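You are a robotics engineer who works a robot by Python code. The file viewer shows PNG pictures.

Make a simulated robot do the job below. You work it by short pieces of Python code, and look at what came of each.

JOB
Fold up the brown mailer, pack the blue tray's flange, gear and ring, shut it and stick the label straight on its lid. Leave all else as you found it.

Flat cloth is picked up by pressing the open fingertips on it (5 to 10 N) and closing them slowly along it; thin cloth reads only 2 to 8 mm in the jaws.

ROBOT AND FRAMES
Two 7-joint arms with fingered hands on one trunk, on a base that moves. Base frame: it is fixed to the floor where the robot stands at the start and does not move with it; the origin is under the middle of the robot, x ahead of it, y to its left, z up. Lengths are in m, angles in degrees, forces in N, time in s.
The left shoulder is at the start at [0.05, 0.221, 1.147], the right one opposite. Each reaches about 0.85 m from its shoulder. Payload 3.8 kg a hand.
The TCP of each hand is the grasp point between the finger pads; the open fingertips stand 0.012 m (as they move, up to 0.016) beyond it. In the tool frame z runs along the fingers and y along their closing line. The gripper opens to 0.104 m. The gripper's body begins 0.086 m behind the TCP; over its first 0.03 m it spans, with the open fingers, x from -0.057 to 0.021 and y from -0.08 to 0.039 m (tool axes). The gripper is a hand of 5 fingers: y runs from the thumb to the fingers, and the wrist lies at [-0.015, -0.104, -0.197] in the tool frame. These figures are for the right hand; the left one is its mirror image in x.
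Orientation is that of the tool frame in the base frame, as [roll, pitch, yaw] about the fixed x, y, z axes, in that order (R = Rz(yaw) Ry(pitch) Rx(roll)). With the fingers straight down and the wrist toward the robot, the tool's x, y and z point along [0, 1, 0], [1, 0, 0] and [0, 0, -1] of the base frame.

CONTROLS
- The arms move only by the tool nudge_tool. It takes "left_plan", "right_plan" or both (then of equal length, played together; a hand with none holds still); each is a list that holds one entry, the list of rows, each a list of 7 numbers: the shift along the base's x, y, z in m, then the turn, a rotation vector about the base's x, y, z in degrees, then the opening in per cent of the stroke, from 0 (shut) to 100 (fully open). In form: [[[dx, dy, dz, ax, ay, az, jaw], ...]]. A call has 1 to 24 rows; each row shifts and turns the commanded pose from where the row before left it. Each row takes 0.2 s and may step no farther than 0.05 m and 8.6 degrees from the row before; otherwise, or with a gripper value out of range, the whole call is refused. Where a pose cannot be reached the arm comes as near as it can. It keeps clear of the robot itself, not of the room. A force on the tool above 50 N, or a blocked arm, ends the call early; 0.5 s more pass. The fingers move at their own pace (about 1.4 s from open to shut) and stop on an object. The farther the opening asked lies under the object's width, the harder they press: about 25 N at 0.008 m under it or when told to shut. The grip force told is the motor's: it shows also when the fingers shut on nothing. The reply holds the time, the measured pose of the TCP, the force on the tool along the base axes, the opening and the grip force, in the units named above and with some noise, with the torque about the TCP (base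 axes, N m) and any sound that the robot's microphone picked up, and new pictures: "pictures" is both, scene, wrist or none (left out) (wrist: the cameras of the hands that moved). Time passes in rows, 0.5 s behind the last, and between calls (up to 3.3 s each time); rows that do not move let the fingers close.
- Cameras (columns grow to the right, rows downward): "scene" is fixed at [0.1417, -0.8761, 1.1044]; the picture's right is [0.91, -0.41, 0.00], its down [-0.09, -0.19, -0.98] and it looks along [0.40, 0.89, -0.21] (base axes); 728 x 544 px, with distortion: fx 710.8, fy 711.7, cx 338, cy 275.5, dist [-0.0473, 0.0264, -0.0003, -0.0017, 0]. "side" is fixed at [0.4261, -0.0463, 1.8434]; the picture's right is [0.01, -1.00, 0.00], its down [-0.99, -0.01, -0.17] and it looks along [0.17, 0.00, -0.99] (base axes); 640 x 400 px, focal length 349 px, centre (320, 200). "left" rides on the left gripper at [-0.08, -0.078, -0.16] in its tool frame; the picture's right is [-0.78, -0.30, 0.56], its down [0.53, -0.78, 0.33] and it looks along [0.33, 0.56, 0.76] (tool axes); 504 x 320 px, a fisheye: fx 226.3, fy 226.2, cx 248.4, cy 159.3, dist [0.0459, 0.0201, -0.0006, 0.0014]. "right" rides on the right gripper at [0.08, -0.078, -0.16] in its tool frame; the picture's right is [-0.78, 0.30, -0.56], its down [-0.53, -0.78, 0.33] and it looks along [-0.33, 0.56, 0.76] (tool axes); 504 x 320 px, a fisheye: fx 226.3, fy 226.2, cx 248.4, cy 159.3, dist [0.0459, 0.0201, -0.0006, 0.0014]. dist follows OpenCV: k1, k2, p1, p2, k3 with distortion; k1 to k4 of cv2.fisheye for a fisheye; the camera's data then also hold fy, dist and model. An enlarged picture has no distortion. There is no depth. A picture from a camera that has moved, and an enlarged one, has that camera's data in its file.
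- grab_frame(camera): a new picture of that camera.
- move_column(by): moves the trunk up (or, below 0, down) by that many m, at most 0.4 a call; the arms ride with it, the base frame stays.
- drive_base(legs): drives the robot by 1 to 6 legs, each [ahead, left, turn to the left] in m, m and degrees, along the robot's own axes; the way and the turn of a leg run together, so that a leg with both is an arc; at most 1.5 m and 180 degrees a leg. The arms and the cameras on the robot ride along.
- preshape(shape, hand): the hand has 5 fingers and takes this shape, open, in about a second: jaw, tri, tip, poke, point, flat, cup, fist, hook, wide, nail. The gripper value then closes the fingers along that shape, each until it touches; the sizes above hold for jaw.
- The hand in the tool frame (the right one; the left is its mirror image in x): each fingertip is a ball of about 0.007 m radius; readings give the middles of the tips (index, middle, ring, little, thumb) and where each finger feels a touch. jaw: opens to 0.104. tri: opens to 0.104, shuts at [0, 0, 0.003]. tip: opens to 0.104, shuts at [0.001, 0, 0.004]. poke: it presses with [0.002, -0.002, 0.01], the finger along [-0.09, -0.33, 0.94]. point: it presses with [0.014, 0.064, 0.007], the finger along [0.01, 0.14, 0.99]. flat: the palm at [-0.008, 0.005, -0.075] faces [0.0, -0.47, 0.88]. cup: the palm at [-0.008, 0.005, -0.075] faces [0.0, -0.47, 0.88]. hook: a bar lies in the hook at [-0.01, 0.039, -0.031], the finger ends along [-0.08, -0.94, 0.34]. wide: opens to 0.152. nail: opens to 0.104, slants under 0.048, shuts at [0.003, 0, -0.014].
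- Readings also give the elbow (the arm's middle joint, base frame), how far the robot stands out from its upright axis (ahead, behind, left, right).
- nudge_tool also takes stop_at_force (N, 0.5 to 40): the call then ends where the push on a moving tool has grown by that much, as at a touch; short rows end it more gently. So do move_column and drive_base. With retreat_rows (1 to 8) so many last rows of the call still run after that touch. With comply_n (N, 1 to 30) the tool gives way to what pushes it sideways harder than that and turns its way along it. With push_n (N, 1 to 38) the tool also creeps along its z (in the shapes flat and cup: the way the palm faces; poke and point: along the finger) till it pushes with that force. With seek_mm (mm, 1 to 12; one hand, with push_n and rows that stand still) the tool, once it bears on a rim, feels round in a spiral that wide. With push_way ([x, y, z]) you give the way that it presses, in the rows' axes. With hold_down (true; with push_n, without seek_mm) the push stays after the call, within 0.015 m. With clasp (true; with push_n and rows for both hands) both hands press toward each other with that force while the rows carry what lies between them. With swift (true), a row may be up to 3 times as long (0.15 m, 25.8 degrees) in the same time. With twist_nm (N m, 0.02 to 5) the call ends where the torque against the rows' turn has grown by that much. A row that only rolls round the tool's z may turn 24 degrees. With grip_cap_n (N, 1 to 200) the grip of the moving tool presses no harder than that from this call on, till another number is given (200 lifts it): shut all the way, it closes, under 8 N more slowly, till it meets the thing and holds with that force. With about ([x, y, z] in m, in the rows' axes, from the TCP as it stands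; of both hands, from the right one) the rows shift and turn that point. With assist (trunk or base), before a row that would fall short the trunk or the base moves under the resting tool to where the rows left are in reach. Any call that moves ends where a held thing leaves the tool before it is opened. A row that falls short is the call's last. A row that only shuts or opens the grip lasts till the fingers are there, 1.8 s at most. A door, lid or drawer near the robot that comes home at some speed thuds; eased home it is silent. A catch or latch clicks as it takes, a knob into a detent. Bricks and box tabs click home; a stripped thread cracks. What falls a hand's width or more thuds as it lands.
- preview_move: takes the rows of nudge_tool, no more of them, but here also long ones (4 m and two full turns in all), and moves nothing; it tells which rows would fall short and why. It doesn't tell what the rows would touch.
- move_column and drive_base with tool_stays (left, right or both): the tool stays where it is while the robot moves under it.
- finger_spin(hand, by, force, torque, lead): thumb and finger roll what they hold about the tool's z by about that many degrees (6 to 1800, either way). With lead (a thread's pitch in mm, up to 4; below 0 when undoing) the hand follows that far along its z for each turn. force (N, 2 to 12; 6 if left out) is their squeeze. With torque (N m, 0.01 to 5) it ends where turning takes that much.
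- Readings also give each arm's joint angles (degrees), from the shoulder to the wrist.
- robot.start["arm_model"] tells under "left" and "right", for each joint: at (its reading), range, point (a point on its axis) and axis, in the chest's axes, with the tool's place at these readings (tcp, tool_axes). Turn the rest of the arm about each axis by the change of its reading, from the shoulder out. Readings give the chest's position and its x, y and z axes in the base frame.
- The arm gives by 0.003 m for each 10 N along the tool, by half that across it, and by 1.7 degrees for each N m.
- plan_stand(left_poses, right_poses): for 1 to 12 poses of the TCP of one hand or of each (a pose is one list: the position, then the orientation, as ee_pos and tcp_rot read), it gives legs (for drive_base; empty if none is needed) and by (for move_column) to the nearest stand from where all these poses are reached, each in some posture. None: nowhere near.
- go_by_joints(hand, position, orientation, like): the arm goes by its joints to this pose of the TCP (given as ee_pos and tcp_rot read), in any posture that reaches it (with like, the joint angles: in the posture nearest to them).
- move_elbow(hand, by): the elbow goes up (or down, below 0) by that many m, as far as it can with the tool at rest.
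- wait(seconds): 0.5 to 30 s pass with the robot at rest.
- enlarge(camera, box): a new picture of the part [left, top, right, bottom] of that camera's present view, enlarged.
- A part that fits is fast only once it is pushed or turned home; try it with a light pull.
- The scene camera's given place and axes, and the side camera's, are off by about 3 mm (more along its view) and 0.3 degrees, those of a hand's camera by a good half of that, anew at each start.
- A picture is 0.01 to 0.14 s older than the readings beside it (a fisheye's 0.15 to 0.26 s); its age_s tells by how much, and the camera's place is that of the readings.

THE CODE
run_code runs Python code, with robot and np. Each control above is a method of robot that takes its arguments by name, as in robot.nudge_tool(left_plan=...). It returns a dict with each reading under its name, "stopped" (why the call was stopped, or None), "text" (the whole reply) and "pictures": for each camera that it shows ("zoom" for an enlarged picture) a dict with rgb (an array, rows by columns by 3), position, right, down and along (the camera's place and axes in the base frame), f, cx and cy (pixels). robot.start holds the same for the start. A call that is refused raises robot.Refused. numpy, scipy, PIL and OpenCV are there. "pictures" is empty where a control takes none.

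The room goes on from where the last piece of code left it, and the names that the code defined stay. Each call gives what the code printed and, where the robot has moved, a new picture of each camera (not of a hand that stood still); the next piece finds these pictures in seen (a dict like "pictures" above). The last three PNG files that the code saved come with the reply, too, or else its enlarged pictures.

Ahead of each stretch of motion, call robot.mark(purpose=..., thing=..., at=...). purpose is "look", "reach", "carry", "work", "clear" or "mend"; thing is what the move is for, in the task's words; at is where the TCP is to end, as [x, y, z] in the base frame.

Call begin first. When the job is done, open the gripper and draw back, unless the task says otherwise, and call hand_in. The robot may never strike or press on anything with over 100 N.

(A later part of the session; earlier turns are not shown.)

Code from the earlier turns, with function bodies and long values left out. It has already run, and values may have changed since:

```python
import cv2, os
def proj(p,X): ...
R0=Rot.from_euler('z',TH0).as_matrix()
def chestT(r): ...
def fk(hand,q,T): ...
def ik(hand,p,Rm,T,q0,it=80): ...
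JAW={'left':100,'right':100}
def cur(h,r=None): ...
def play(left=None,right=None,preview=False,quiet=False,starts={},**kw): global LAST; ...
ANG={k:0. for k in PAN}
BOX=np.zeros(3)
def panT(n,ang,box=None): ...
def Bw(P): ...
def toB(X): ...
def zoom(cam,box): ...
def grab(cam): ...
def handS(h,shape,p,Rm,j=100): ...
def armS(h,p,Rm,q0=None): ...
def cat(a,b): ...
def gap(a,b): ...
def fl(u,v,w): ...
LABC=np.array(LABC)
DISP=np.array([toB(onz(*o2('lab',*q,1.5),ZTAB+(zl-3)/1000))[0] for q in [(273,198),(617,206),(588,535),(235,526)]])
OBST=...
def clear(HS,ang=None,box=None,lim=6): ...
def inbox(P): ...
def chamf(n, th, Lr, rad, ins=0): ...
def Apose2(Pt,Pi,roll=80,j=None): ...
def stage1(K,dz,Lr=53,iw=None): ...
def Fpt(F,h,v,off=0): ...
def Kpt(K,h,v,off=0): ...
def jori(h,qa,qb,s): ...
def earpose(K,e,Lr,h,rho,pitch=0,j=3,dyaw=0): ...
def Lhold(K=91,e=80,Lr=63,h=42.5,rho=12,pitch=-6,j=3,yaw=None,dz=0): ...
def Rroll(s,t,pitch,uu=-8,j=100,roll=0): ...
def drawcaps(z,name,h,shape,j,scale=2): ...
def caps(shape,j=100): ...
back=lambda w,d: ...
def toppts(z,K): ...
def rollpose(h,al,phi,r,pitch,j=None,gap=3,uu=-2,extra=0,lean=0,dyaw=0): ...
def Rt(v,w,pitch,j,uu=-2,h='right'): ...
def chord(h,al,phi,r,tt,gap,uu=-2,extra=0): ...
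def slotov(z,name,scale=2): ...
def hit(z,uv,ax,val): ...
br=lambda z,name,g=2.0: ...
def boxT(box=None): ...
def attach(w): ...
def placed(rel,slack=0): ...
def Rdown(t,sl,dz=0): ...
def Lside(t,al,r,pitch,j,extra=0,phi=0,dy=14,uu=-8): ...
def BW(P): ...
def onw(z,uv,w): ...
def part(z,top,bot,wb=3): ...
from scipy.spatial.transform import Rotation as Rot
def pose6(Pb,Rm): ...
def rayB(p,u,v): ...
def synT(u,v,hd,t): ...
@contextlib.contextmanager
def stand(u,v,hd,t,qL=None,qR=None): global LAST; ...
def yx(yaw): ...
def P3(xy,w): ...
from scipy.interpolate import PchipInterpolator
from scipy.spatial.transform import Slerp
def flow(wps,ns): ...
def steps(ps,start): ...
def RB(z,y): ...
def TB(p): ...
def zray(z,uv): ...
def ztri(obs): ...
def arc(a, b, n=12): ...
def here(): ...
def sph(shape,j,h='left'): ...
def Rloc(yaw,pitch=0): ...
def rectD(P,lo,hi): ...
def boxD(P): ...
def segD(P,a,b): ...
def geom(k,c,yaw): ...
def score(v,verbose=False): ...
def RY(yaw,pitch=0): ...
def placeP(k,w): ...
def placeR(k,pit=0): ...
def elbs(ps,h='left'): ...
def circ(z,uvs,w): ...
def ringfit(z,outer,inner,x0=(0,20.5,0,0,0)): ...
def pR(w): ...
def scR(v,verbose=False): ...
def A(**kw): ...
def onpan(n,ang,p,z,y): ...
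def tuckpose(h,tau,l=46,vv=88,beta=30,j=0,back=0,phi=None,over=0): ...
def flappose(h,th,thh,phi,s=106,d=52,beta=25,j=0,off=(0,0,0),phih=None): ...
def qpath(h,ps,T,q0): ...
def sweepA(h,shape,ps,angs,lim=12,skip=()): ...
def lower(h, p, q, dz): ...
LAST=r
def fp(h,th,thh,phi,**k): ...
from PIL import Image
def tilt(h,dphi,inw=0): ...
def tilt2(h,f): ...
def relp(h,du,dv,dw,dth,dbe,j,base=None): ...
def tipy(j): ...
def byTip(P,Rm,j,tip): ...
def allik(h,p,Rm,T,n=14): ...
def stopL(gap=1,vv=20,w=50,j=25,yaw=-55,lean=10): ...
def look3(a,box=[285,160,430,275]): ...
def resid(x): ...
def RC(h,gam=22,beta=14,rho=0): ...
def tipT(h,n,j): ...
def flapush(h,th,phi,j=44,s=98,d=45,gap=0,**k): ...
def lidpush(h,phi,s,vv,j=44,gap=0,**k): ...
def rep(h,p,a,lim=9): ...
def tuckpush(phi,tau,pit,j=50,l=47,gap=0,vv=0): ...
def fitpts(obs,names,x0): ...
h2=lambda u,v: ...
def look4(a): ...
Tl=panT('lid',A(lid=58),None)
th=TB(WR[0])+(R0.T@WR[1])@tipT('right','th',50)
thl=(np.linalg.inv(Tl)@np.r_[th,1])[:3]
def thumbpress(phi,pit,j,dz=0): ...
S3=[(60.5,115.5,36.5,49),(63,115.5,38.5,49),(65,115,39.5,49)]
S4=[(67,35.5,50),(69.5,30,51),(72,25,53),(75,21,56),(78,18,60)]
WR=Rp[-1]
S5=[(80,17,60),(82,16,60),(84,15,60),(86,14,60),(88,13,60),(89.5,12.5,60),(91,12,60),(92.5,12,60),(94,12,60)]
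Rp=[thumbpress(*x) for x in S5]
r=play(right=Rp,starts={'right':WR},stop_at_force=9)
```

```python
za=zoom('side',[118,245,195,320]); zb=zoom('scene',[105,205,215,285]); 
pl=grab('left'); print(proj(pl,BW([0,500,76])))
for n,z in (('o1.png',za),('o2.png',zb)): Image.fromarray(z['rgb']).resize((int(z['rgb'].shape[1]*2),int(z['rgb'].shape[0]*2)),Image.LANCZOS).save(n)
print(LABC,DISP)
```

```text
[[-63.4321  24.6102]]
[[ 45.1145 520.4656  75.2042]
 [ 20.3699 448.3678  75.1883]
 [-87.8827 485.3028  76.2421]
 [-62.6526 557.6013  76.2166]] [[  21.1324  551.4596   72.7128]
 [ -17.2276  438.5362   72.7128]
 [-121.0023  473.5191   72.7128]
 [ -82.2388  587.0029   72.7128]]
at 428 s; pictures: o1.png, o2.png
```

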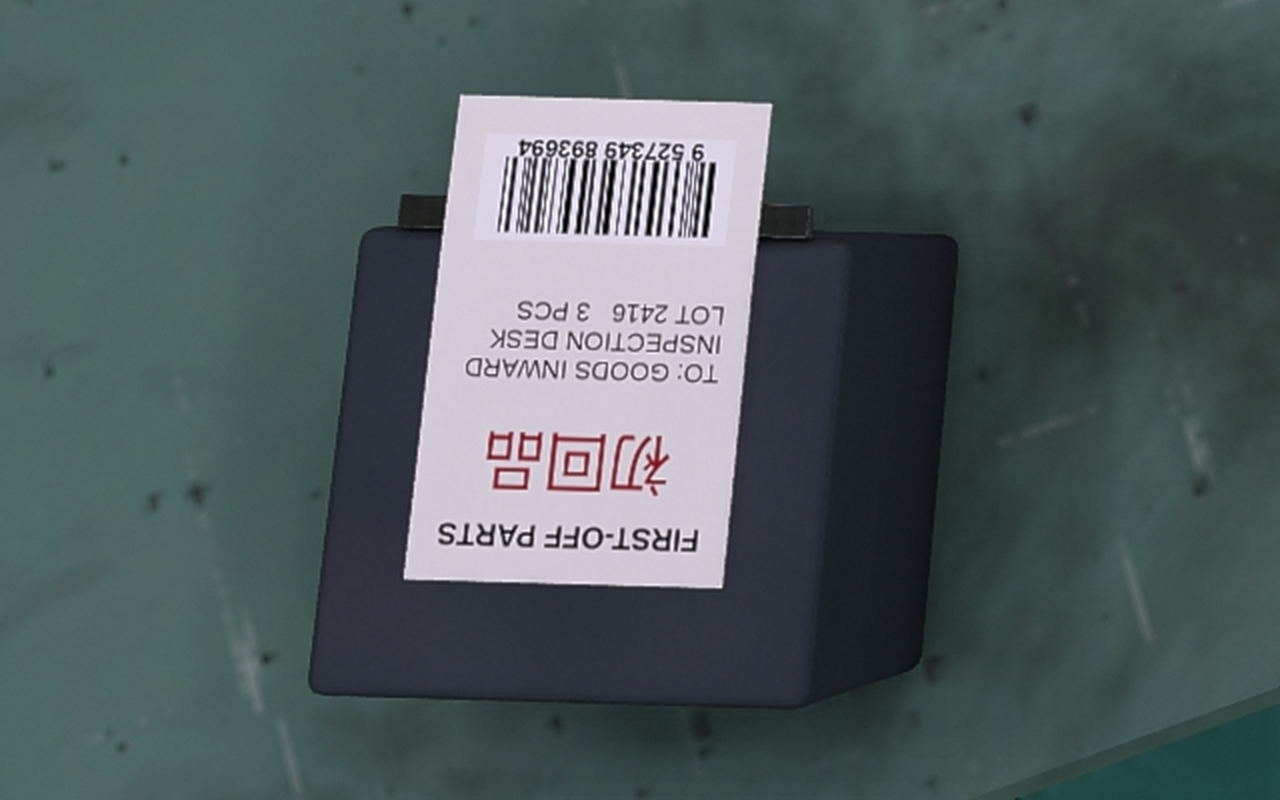

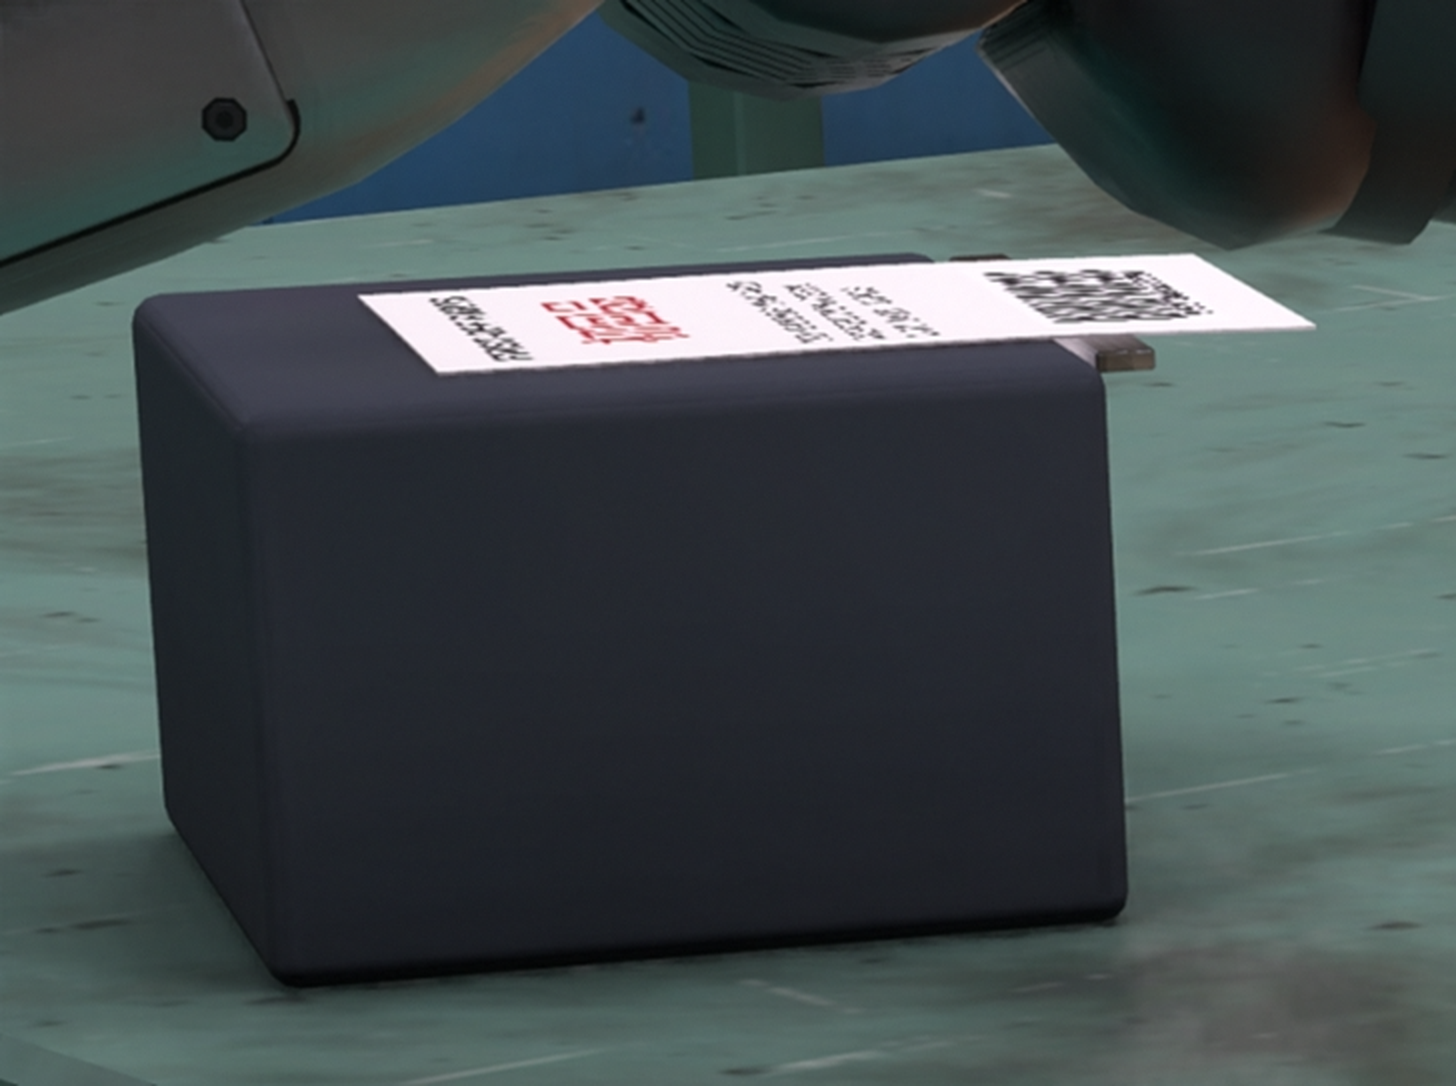

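```python
cs=[((460,95),(1197,254)),((772,104),(1315,325)),((722,588),(438,375)),((404,578),(358,295))]
LC=np.array([ztri([(za,h2(*a_)),(zb,h2(*b_))])[0] for a_,b_ in cs]); print(LC,[ztri([(za,h2(*a_)),(zb,h2(*b_))])[1] for a_,b_ in cs])
print('bar',ztri([(za,h2(812,206)),(zb,h2(1155,351))]))
e1=((LC[0]+LC[1])-(LC[2]+LC[3]))/2; LL=np.linalg.norm(e1); e1[2]=0; e1/=np.linalg.norm(e1); e2=np.array([-e1[1],e1[0],0]); LW=np.linalg.norm(((LC[0]+LC[3])-(LC[1]+LC[2]))/2); Lc=LC.mean(0); print(Lc,e1,LL,LW)
OBST['bar']=(np.array([Lc[:2]+a_*e1[:2]+b_*e2[:2] for a_,b_ in ((24,49),(32.5,49),(32.5,-49),(24,-49))]),71,75)
def labgrasp(c,a1,a2,beta=30,psi=6,j=0,d=(0,0,0)):
    b=np.radians(beta); s=np.radians(psi); hz=a2*np.cos(s)-a1*np.sin(s); up=np.array([0,0,1.])
    return (BW(c+a1*(46.5+d[0])+a2*(-20+d[1])+up*d[2]),RB(hz*np.cos(b)-up*np.sin(b),hz*np.sin(b)+up*np.cos(b)),j)
T=chestT(LAST)
ANG.update(lid=89.3,tuck=90,fL=89,fR=89)
g=labgrasp(Lc,e1,e2,j=22); print(TB(g[0])); [print('  ',x) for x in allik('left',g[0],g[1],T,30)[:10]]
print(clear(handS('left','jaw',*g),ANG,None,30))
ca=np.radians(BOX[2]); bu=np.array([np.cos(ca),np.sin(ca),0]); bv=np.array([-np.sin(ca),np.cos(ca),0])
pl_=labgrasp(np.array(fl(0,0,78)).reshape(3),-bv,bu,d=(0,8,30)); print(TB(pl_[0])); [print('  ',x) for x in allik('left',pl_[0],pl_[1],T,30)[:10]]
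print(clear(handS('left','jaw',*pl_),ANG,None,30))
```

```text
[[ 45.3 520.   75.4]
 [ 20.  448.   75.5]
 [-87.8 485.6  75.8]
 [-62.8 557.3  76.2]] [[0.6, 0.6], [0.3, 0.3], [0.3, 0.3], [0.2, 0.2]]
bar (array([ -6.7, 444.5,  75.1]), [0.3, 0.3])
[-21.325 502.725  75.725] [ 0.9448 -0.3278  0.    ] 114.26288767574536 76.1246839073897
[ 16.0513 468.5891  75.725 ]
   ([27.0, 35.0, -36.0, 77.0, -54.0, -97.0, 98.0], [-359.0, 339.0, 156.0])
   ([19.0, 14.0, -7.0, 77.0, -81.0, -78.0, 91.0], [-378.0, 256.0, 109.0])
   ([26.0, 33.0, -33.0, 77.0, -57.0, -95.0, 97.0], [-362.0, 333.0, 150.0])
   ([19.0, 17.0, -10.0, 77.0, -78.0, -81.0, 91.0], [-377.0, 269.0, 113.0])
   ([25.0, -16.0, 31.0, 77.0, -124.0, -51.0, 98.0], [-348.0, 121.0, 120.0])
   ([19.0, -2.0, 12.0, 77.0, -102.0, -64.0, 91.0], [-370.0, 184.0, 102.0])
   ([72.0, 46.0, -109.0, 77.0, -1.0, -112.0, 127.0], [-278.0, 380.0, 285.0])
   ([28.0, -20.0, 38.0, 77.0, 47.0, 48.0, -79.0], [-338.0, 103.0, 130.0])
   ([71.0, 47.0, -107.0, 77.0, -2.0, -112.0, 126.0], [-280.0, 381.0, 282.0])
   ([28.0, 35.0, -37.0, 77.0, -54.0, -97.0, 98.0], [-358.0, 341.0, 158.0])
{'disp:fin': 8.2, 'disp:th': 14.9, 'label:fin': 6.2, 'label:th': 3.9, 'bar:fin': 7.1, 'bar:th': 8.6}
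[-32.7797 -69.6801 108.    ]
   ([31.0, 18.0, -78.0, 106.0, 114.0, 80.0, -92.0], [-342.0, 250.0, 123.0])
   ([-21.0, -23.0, -31.0, 106.0, 46.0, 23.0, -80.0], [-562.0, 54.0, 127.0])
   ([-21.0, -23.0, -31.0, 106.0, 47.0, 23.0, -80.0], [-562.0, 55.0, 127.0])
   ([22.0, 15.0, -69.0, 106.0, -73.0, -73.0, 85.0], [-380.0, 237.0, 104.0])
   ([-21.0, -23.0, -31.0, 106.0, 47.0, 23.0, -80.0], [-562.0, 54.0, 127.0])
   ([46.0, 19.0, -92.0, 106.0, 124.0, 92.0, -86.0], [-288.0, 257.0, 163.0])
   ([22.0, 16.0, -70.0, 106.0, -73.0, -73.0, 85.0], [-378.0, 238.0, 105.0])
   ([44.0, 19.0, -91.0, 106.0, -57.0, -91.0, 93.0], [-293.0, 257.0, 158.0])
   ([19.0, 14.0, -67.0, 106.0, -75.0, -70.0, 84.0], [-391.0, 232.0, 99.0])
   ([8.0, 9.0, -56.0, 106.0, -84.0, -59.0, 82.0], [-440.0, 204.0, 85.0])
{'K:th': 15.3, 'lid:fin': 26.5, 'lid:th': 13.7}
at 428 s; pictures: none, as the robot has not moved
```

```python
print(R0, OBST.keys(), JAW)
print([k for k in LAST.keys()])
ps_=grab('side'); pc_=grab('scene')
Image.fromarray(ps_['rgb']).resize((1280,800),Image.BICUBIC).save('a.png')
Image.fromarray(pc_['rgb']).resize((1092,816),Image.BICUBIC).save('b.png')
Image.fromarray(grab('left')['rgb']).resize((1008,640),Image.BICUBIC).save('c.png')
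```

```text
[[ 0.9503 -0.3114  0.    ]
 [ 0.3114  0.9503  0.    ]
 [ 0.      0.      1.    ]] dict_keys(['table', 'disp', 'label', 'tray', 'sign', 'bar']) {'left': 76.0, 'right': 60.0}
['stopped', 'text', 'time', 'left_ee_pos', 'left_tcp_rot', 'left_contact_force', 'left_wrist_torque', 'left_grip_width', 'left_grasp_force', 'left_shape', 'left_fingertips', 'left_joint angles', 'left_elbow', 'right_ee_pos', 'right_tcp_rot', 'right_contact_force', 'right_wrist_torque', 'right_grip_width', 'right_grasp_force', 'right_shape', 'right_fingertips', 'right_touch', 'right_joint angles', 'right_elbow', "right joints allow a turn about the tool's z of", 'trunk travel left (down, up)', 'robot x, y, heading', 'stands out', 'chest position', 'chest axes', 'stopped in row 9 (right hand)', 'pictures']
at 428 s; pictures: a.png, b.png, c.png
```

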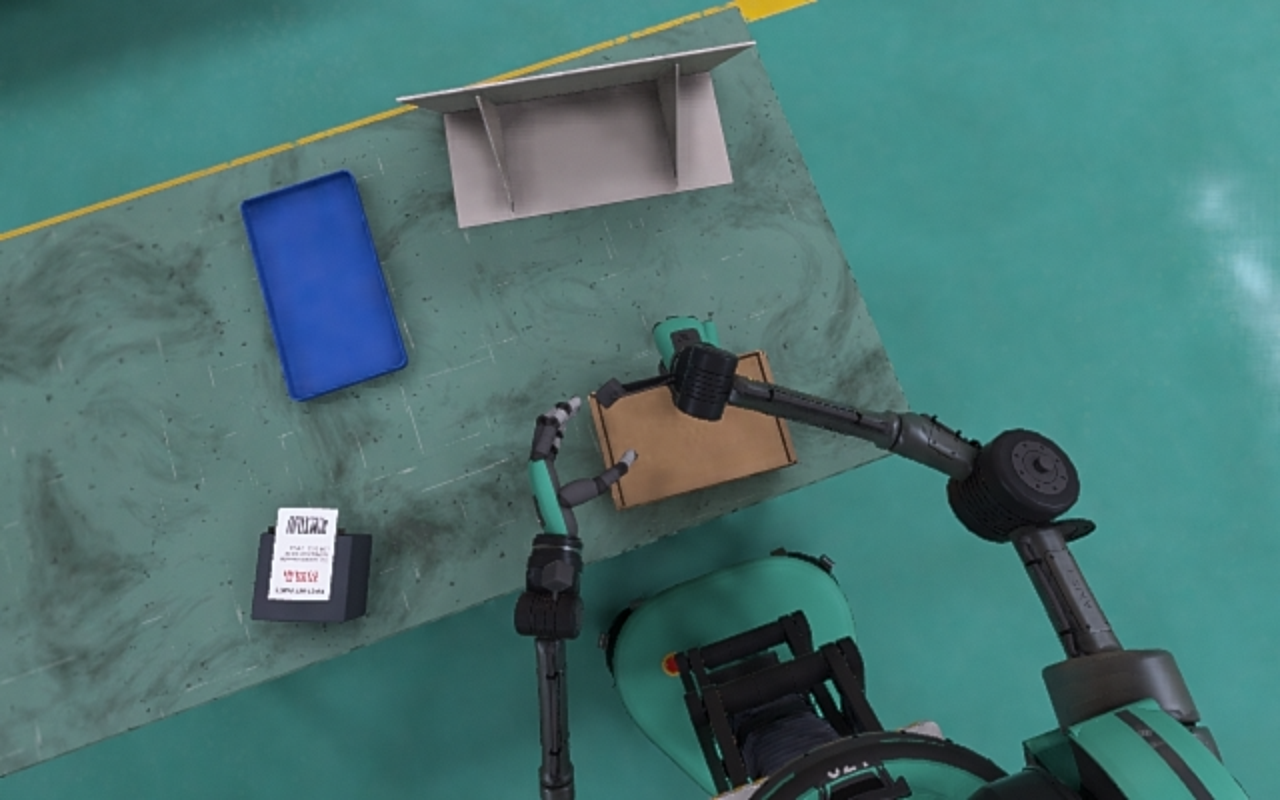

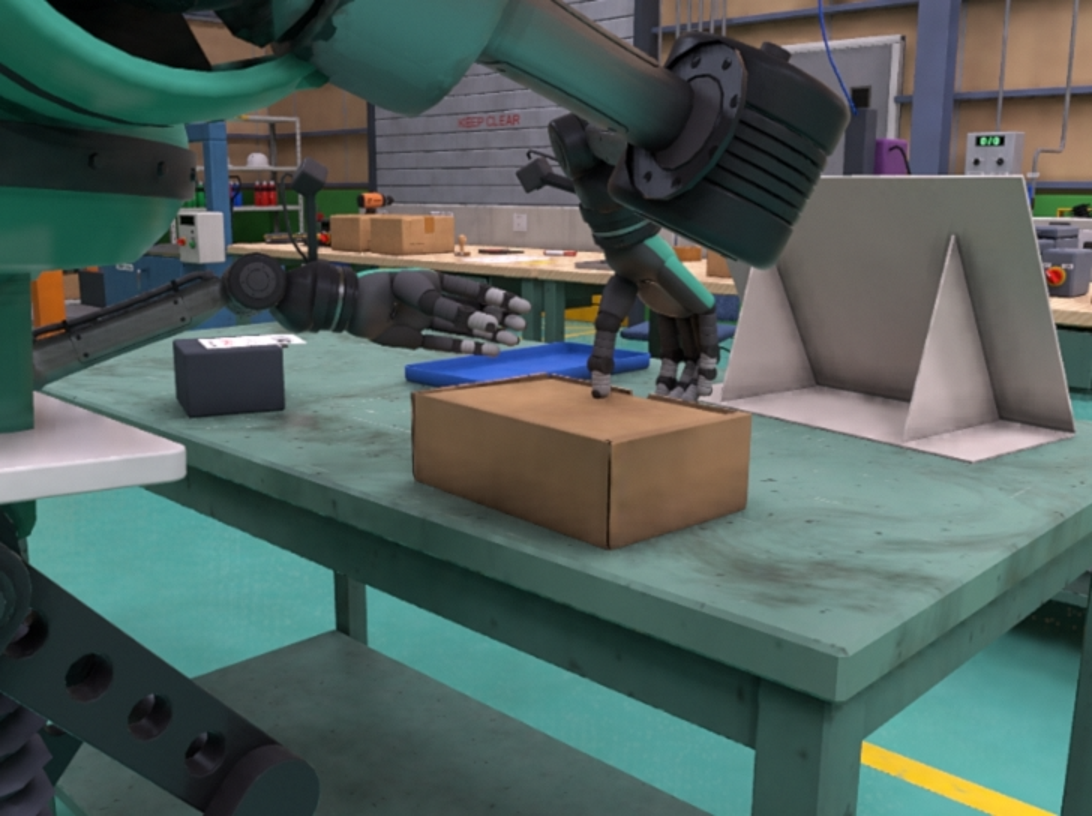

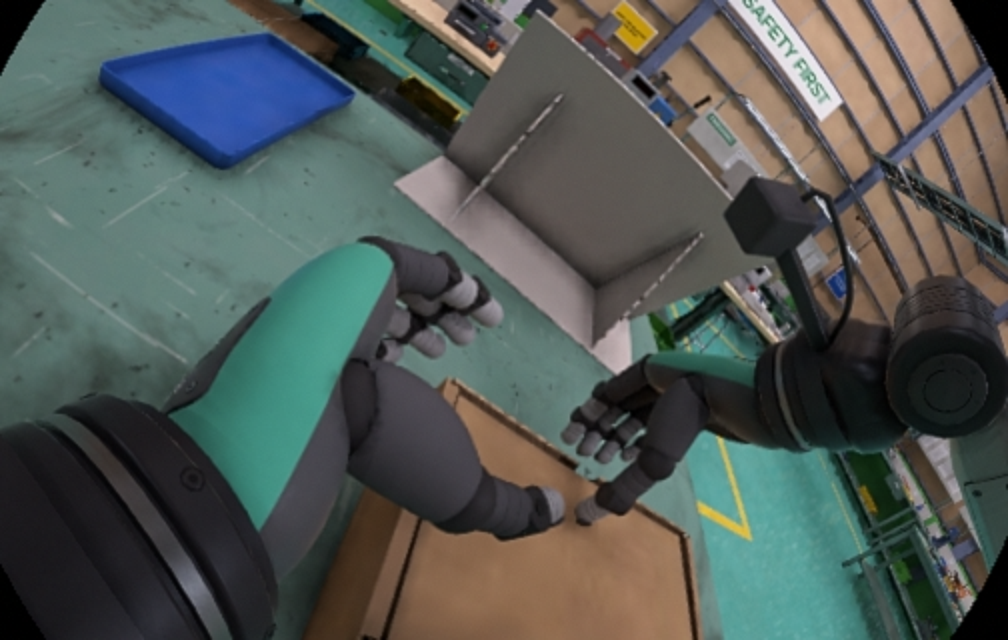

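```python
z1=zoom('side',[110,240,200,320]); z2=zoom('scene',[105,205,225,290])
Lc=np.array([-21.3,502.7,75.7]); e1=np.array([0.945,-0.328,0]); e2=np.array([0.328,0.945,0])
def labC(c,a1,a2): return np.array([c+a1*sx*57.15+a2*sy*38.05 for sx,sy in((1,1),(1,-1),(-1,-1),(-1,1))])
def drawpoly(z,polys,name,scale=1,cols=None):
    im=cv2.resize(z['rgb'],None,fx=scale,fy=scale,interpolation=cv2.INTER_CUBIC).copy()
    for i,Q in enumerate(polys):
        Q=np.vstack([np.linspace(Q[k],Q[(k+1)%len(Q)],8) for k in range(len(Q))])
        uv=(proj(z,Bw(Q))+0.5)*scale-0.5
        cv2.polylines(im,[np.clip(uv*16,-1e6,1e6).astype(np.int32)],True,(cols[i] if cols else (255,0,0)),1,cv2.LINE_AA,4)
    Image.fromarray(im).save(name)
drawpoly(z1,[labC(Lc,e1,e2)],'a.png'); drawpoly(z2,[labC(Lc,e1,e2)],'b.png')
print(z1['rgb'].shape,z2['rgb'].shape)
print(OBST)
for c in caps('jaw',22): print(c)
```

```text
(400, 640, 3) (543, 728, 3)
{'table': (array([[-131, -347],
       [-195, 1400],
       [ 560, 1400],
       [ 560, -322]]), -130, 0), 'disp': (array([[  21.1324,  551.4596],
       [ -17.2276,  438.5362],
       [-121.0023,  473.5191],
       [ -82.2388,  587.0029]]), 0, np.float64(75.71279234213438)), 'label': (array([[ 45.1145, 520.4656],
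       [ 20.3699, 448.3678],
       [-87.8827, 485.3028],
       [-62.6526, 557.6013]]), np.float64(74.71279234213438), np.float64(75.71279234213438)), 'tray': (array([[512.6315, 505.1039],
       [516.5829, 336.2073],
       [199.1494, 321.254 ],
       [192.1358, 492.2751]]), 0, 21), 'sign': (array([[ 387.7009,  207.6965],
       [ 331.1625, -208.9412],
       [ 520.8822, -233.5057],
       [ 575.5157,  180.0265]]), 0, 260), 'bar': (array([[ 17.4094, 541.1522],
       [ 25.4399, 538.3663],
       [ -6.6803, 445.7796],
       [-14.7108, 448.5655]]), 71, 75)}
('palm', (2, -50, -118), (10, 18, -79), 15)
('palm', (-15, -55, -120), (-12, 18, -81), 17)
('palm', (-30, -50, -118), (-40, 15, -81), 14)
('flange', (-15, -62, -140), (-15, -104, -197), 38)
('cam', (87, -89, -175), (87, -89, -175), 27)
('camarm', (80, -89, -175), (10, -80, -160), 10)
('th', (0, -32, -88), (0, -33.382, -51), 14)
('th', (0, -33.382, -51), (0, -23.096200000000003, -17), 9.5)
('th', (0, -23.096200000000003, -17), (0, -17.94, 2), 7.7)
('fin', (8, 29, -72), (6, 37.176, -37), 8)
('fin', (6, 37.176, -37), (6, 17.94, 3), 7.3)
('fin', (-9, 29, -72), (-11, 37.176, -36), 8)
('fin', (-11, 37.176, -36), (-11, 17.94, 4), 7.3)
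('fin', (-26, 29, -72), (-28, 37.176, -40), 8)
('fin', (-28, 37.176, -40), (-28, 17.94, 0), 7.3)
('fin', (-41, 29, -72), (-43, 37.176, -55), 8)
('fin', (-43, 37.176, -55), (-43, 17.94, -15), 7.3)
at 428 s; pictures: a.png, b.png
```

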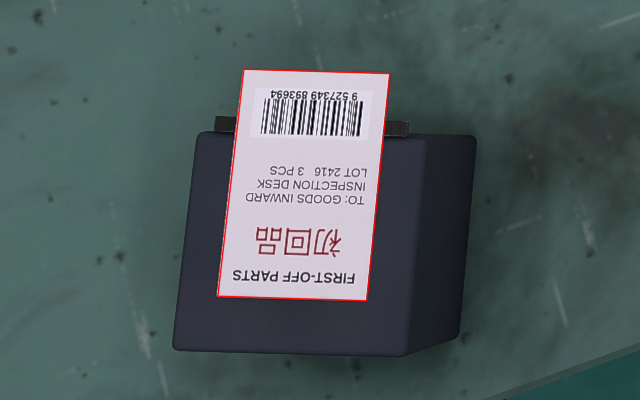

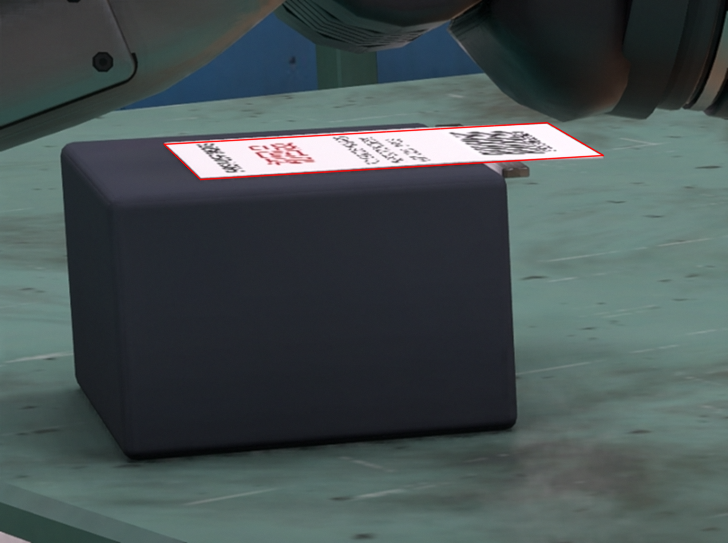

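```python
T=chestT(LAST); q0=np.array(LAST['left_joint angles'],float)
G=labgrasp(Lc,e1,e2,j=24); PG=labgrasp(Lc,e1,e2,j=30,d=(4,-50,0))
qg=ik('left',G[0],G[1],T,[27,35,-36,77,-54,-97,98])[0]; qp=ik('left',PG[0],PG[1],T,qg)[0]
print(qg.round(),qp.round(), np.array(robot.start['arm_model']['left']['range']).round().tolist())
for s in np.linspace(0,1,11):
    p,Rm,pts,_=fk('left',q0+(qp-q0)*s,T)
    print(round(s,1),TB(p).round(), 'z',(R0.T@Rm)[:,2].round(2),'y',(R0.T@Rm)[:,1].round(2),'elb',TB(pts[3]).round(),'wr',TB(pts[5]).round())
```

```text
[ 27.  35. -36.  77. -54. -97.  98.] [  26.   32.  -38.   82.  -57. -103.   96.] [[-66.0, 170.0], [-23.0, 147.0], [-147.0, 147.0], [2.0, 144.0], [-164.0, 164.0], [-115.0, 115.0], [-172.0, 172.0]]
0.0 [  6.  93. 140.] z [ 0.49 -0.84 -0.24] y [ 0.86  0.5  -0.01] elb [-494.  287.  101.] wr [-183.  208.  173.]
0.1 [15. 97. 88.] z [ 0.46 -0.78 -0.43] y [ 0.86  0.52 -0.02] elb [-479.  291.  102.] wr [-168.  202.  163.]
0.2 [ 22. 114.  42.] z [ 0.43 -0.67 -0.61] y [ 0.83  0.55 -0.03] elb [-465.  295.  104.] wr [-155.  196.  153.]
0.3 [ 26. 143.   3.] z [ 0.39 -0.52 -0.76] y [ 0.79  0.61 -0.  ] elb [-450.  299.  107.] wr [-141.  191.  143.]
0.4 [ 29. 181. -25.] z [ 0.36 -0.33 -0.87] y [0.74 0.67 0.05] elb [-436.  303.  110.] wr [-129.  187.  134.]
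0.5 [ 30. 226. -40.] z [ 0.34 -0.13 -0.93] y [0.67 0.72 0.15] elb [-423.  307.  115.] wr [-117.  185.  124.]
0.6 [ 29. 273. -41.] z [ 0.31  0.09 -0.95] y [0.59 0.76 0.27] elb [-409.  311.  120.] wr [-105.  185.  115.]
0.7 [ 27. 320. -28.] z [ 0.29  0.31 -0.91] y [0.49 0.76 0.42] elb [-397.  315.  126.] wr [-94. 187. 106.]
0.8 [ 22. 362.  -2.] z [ 0.26  0.52 -0.81] y [0.38 0.72 0.58] elb [-384.  319.  132.] wr [-83. 191.  98.]
0.9 [ 14. 396.  34.] z [ 0.23  0.7  -0.68] y [0.25 0.63 0.74] elb [-373.  323.  139.] wr [-72. 197.  90.]
1.0 [  3. 420.  76.] z [ 0.2   0.84 -0.5 ] y [0.11 0.49 0.87] elb [-362.  327.  147.] wr [-62. 206.  84.]
at 428 s; pictures: none, as the robot has not moved
```

```python
c0=cur('left'); 
print('angle',np.degrees(Rot.from_matrix(PG[1]@c0[1].T).magnitude()))
S=Slerp([0,1],Rot.from_matrix([c0[1],PG[1]]))
def pathL(N,ori,Pw):
    f=PchipInterpolator([p[0] for p in Pw],np.array([p[1] for p in Pw]),axis=0)
    return [(BW(f(s)),ori(s),76+(30-76)*s) for s in np.linspace(0,1,N+1)[1:]]
P0=TB(c0[0]); P1=TB(PG[0])
Pw=[(0,P0),(0.3,[25,190,135]),(0.6,[25,310,105]),(0.85,[10,390,82]),(1,P1)]
for nm_,o in (('slerp',lambda s:S([s])[0].as_matrix()),('joint',lambda s:jori('left',q0,qp,s))):
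    ps=pathL(20,o,Pw); print(nm_,steps(ps,(*c0,76)))
    for i,(q,e,ea,el) in enumerate(qpath('left',ps,T,q0)):
        if i%3==1: print('  ',i,q.round(),round(e,1),el.round(),'z',(R0.T@ps[i][1])[:,2].round(2))
    sweepA('left','jaw',ps,[ANG]*len(ps),lim=30)
```

```text
angle 119.46238838086451
slerp (np.float64(21.8), np.float64(6.0))
   1 [ -5.  15.  -4. 124.  17. -40.  72.] 0.0 [-493.  257.   92.] z [ 0.58 -0.72 -0.38]
   4 [ -2.  10.  -2. 126.  -2. -52.  73.] 0.0 [-480.  231.   86.] z [ 0.67 -0.48 -0.57]
   7 [ -0.   8.  -3. 125. -21. -59.  73.] 0.0 [-469.  221.   85.] z [ 0.69 -0.2  -0.7 ]
   10 [  2.   7.  -3. 119. -38. -62.  74.] 0.0 [-458.  219.   85.] z [ 0.65  0.1  -0.76]
   13 [  5.   7.  -4. 110. -56. -66.  78.] 0.0 [-442.  220.   86.] z [ 0.54  0.4  -0.74]
   16 [  9.   8.  -5.  98. -73. -72.  84.] 0.0 [-424.  225.   90.] z [ 0.39  0.65 -0.65]
   19 [ 16.   9.  -8.  82. -86. -81.  89.] 0.0 [-390.  228.   99.] z [ 0.2   0.84 -0.5 ]
left near {'disp:fin': (12.0, 19), 'bar:fin': (12.9, 19), 'label:fin': (18.0, 19), 'table:wrist': (14.0, 19), 'disp:th': (25.6, 19)} err 0.0 
   qmin [ -6.   7.  -8.  82. -86. -81.  71.] qmax [ 16.  18.  -2. 127.  25. -35.  89.] dq 7.0
joint (np.float64(21.8), np.float64(7.2))
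   1 [ -1.  25.  -5. 123.  30. -44.  72.] 0.0 [-470.  305.  109.] z [ 0.46 -0.78 -0.43]
   4 [  8.  31.  -5. 123.  24. -64.  73.] 0.0 [-432.  332.  126.] z [ 0.41 -0.6  -0.69]
   7 [ 15.  35.  -9. 121.  15. -79.  73.] 0.0 [-407.  351.  144.] z [ 0.36 -0.33 -0.87]
   10 [ 19.  38. -16. 117.   1. -87.  74.] 0.0 [-394.  361.  157.] z [ 0.32 -0.02 -0.95]
   13 [ 21.  39. -24. 110. -17. -93.  78.] 0.0 [-385.  361.  160.] z [ 0.29  0.31 -0.91]
   16 [ 23.  38. -33. 100. -37. -98.  85.] 0.0 [-379.  354.  157.] z [ 0.25  0.61 -0.75]
   19 [  27.   33.  -40.   82.  -55. -104.   96.] 0.0 [-359.  331.  150.] z [ 0.2   0.84 -0.5 ]
left near {'disp:fin': (12.0, 19), 'bar:fin': (12.9, 19), 'label:fin': (18.0, 19), 'table:wrist': (14.2, 19), 'disp:th': (25.6, 19)} err 0.0 
   qmin [  -3.   23.  -40.   82.  -55. -104.   71.] qmax [ 27.  39.  -4. 123.  31. -37.  96.] dq 7.0
at 428 s; pictures: none, as the robot has not moved
```

```python
def oblend(s):
    a=S([s])[0].as_matrix(); b=jori('left',q0,qp,s)
    return Slerp([0,1],Rot.from_matrix([a,b]))([0.4])[0].as_matrix()
PG=labgrasp(Lc,e1,e2,j=30,d=(4,-54,2)); P1=TB(PG[0])
Pw=[(0,P0),(0.3,[20,195,135]),(0.6,[22,315,108]),(0.85,[9,390,85]),(1,P1)]
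psL=pathL(18,oblend,Pw); psL[-1]=(psL[-1][0],PG[1],30)
print(steps(psL,(*c0,76)))
qs=sweepA('left','jaw',psL,[ANG]*len(psL),lim=25)
cR=cur('right'); HR=cat(handS('right','jaw',cR[0]+[0,0,0.015],cR[1],60),armS('right',cR[0],cR[1])[0])
print(min(gap(handS('left','jaw',*p),HR) for p in psL))
psR=[(cR[0]+np.array([0,0,0.015])*min(1,(i+1)/4),cR[1],60) for i in range(len(psL))]
res=play(left=psL,right=psR,preview=True)
```

```text
(np.float64(24.0), np.float64(6.9))
left near {'disp:fin': (14.8, 17), 'bar:fin': (16.4, 17), 'table:wrist': (16.0, 17), 'label:fin': (22.3, 17)} err 0.0 
   qmin [ -5.  19. -22.  83. -72. -93.  71.] qmax [ 19.  24.  -2. 127.  27. -36.  90.] dq 7.0
(66, 'cam', 'cam')
PREVIEW every row is in reach
left fingertips at the last pose, as now bent (base frame): [[0.436, 0.338, 0.964], [0.419, 0.336, 0.963], [0.403, 0.332, 0.966], [0.389, 0.319, 0.973], [0.434, 0.289, 0.882]]
right fingertips at the last pose, as now bent (base frame): [[0.656, -0.075, 0.93], [0.659, -0.092, 0.93], [0.663, -0.109, 0.934], [0.671, -0.121, 0.945], [0.583, -0.096, 0.947]]
at 428 s; pictures: scene, side
```

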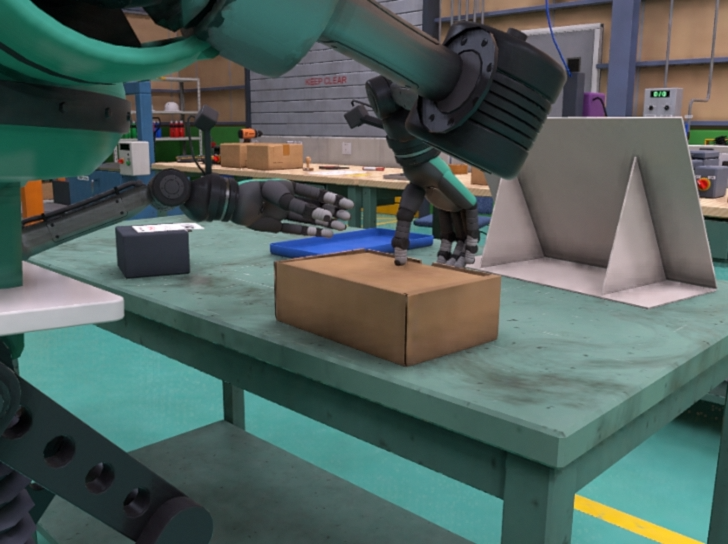

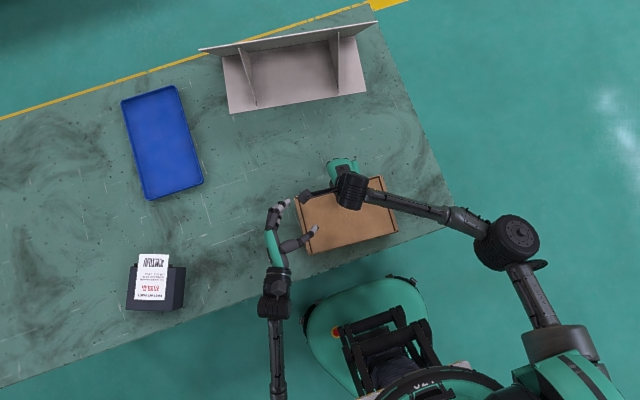

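```python
robot.mark(purpose='reach',thing='label',at=[float(x) for x in PG[0]])
r=play(left=psL,right=psR)
CL=psL[-1]; CR=psR[-1]
z2=zoom('scene',[265,225,515,375]); Image.fromarray(z2['rgb']).save('a.png')
pl=grab('left'); drawpoly(pl,[labC(Lc,e1,e2)],'b.png',scale=2)
z1=zoom('side',[110,220,250,320]); drawpoly(z1,[labC(Lc,e1,e2)],'c.png')
```

```text
t 432.0 stopped: None
  left B [  4.6 415.9  77.3] F [ 1.  -0.6  0. ] w 0.0318 g 0.1 jaw q [ 19.  21. -22.  82. -73. -93.  90.]
     idx [ 13.3 427.6  93.3] thumb [  2.5 406.9  58.5]
  right B [ 59.1 -21.3  93.6] F [-0.1  0.3  0. ] w 0.0619 g 0.0 jaw q [ 72.  14. -71.  77.  44. -88.  66.]
     idx [ 95.7 -19.9  81.3] thumb [ 20.8 -16.3  99. ]
  * left joints allow a turn about the tool's z of [310.0, -100.0]
  * right joints allow a turn about the tool's z of [60.0, -100.0]
at 432 s; pictures: scene, right, left, side, a.png, b.png, c.png
```

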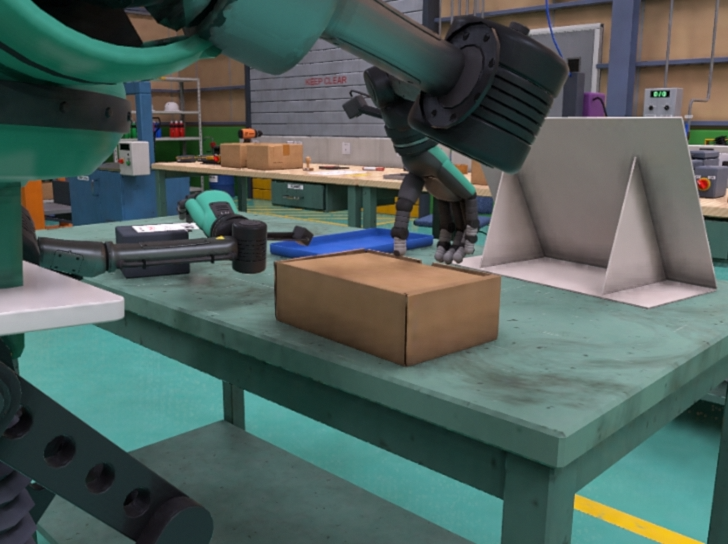

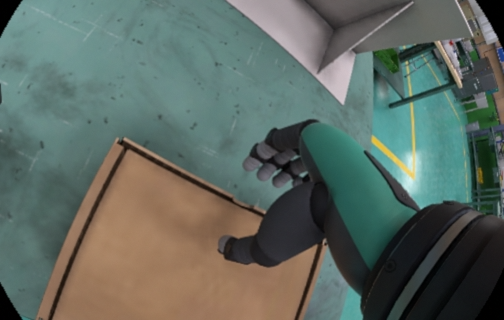

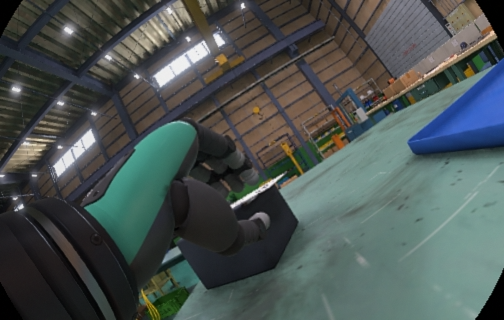

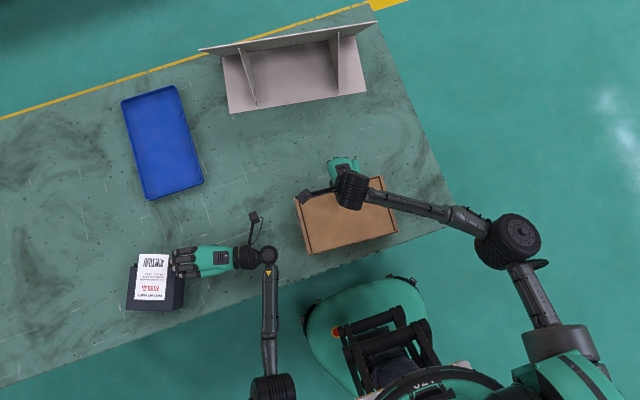

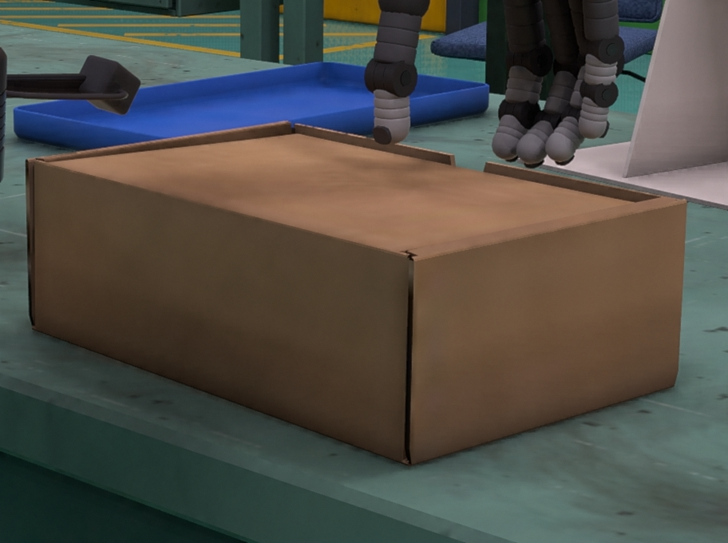

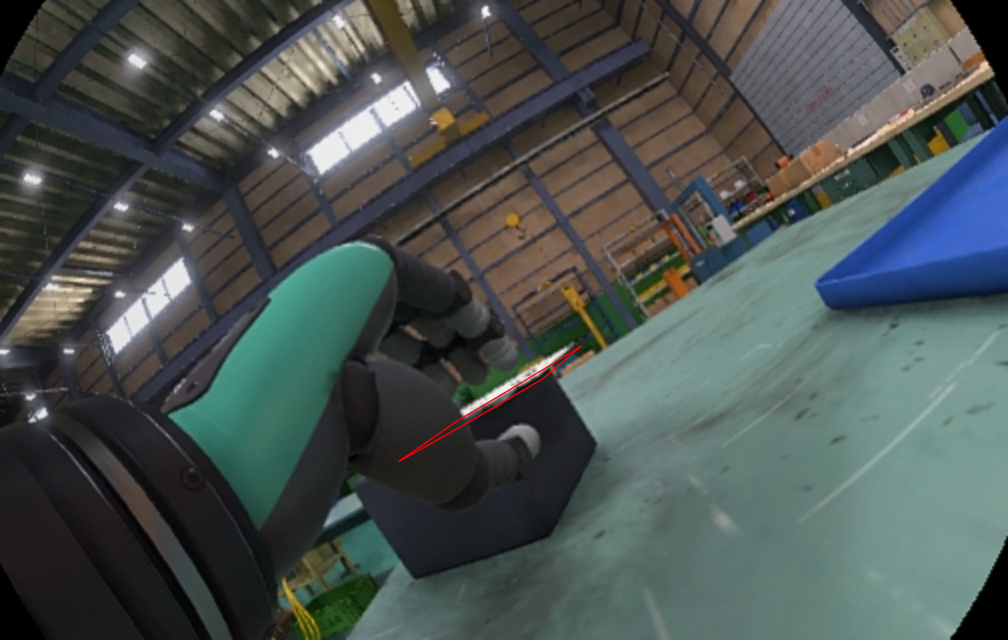

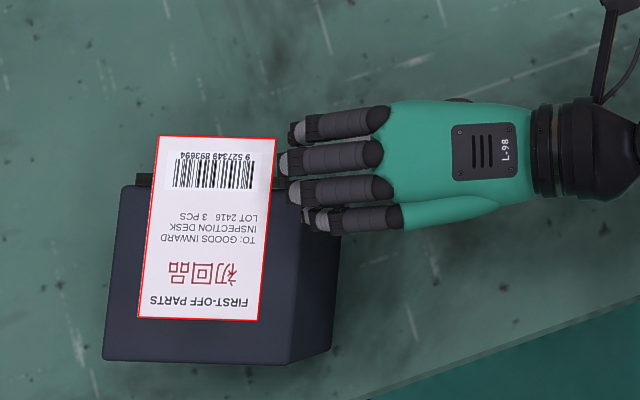

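```python
def tipsB(h,r=None):
    r=r or LAST; p,Rm=cur(h,r); return toB(np.array(r[h+'_fingertips'])@Rm.T+p)
def dots(z,P,name,polys=(),scale=1,rad=None):
    im=cv2.resize(z['rgb'],None,fx=scale,fy=scale,interpolation=cv2.INTER_CUBIC).copy()
    for Q in polys:
        Q=np.vstack([np.linspace(Q[k],Q[(k+1)%len(Q)],8) for k in range(len(Q))])
        uv=(proj(z,Bw(Q))+0.5)*scale-0.5
        cv2.polylines(im,[np.clip(uv*16,-1e6,1e6).astype(np.int32)],True,(255,0,0),1,cv2.LINE_AA,4)
    for X in P:
        uv=((proj(z,Bw(X))+0.5)*scale-0.5)[0]; d=np.linalg.norm(BW(X)-z['position'])
        cv2.circle(im,(int(uv[0]*16),int(uv[1]*16)),int(16*scale*z['f']*0.007/d),(255,255,0),1,cv2.LINE_AA,4)
    Image.fromarray(im).save(name)
tp=tipsB('left'); print(tp.round(1))
zl=zoom('left',[215,150,315,240]); dots(zl,tp,'a.png',[labC(Lc,e1,e2)],scale=2)
z1=zoom('side',[140,238,200,288]); dots(z1,tp,'b.png',[labC(Lc,e1,e2)],scale=2)
z2=zoom('scene',[130,185,230,260]); dots(z2,tp,'c.png',[labC(Lc,e1,e2)],scale=1)
```

```text
[[ 13.3 427.6  93.3]
 [ -2.7 432.1  94.9]
 [-19.5 432.7  97.4]
 [-36.5 427.9 104.7]
 [  2.5 406.9  58.5]]
at 432 s; pictures: a.png, b.png, c.png
```

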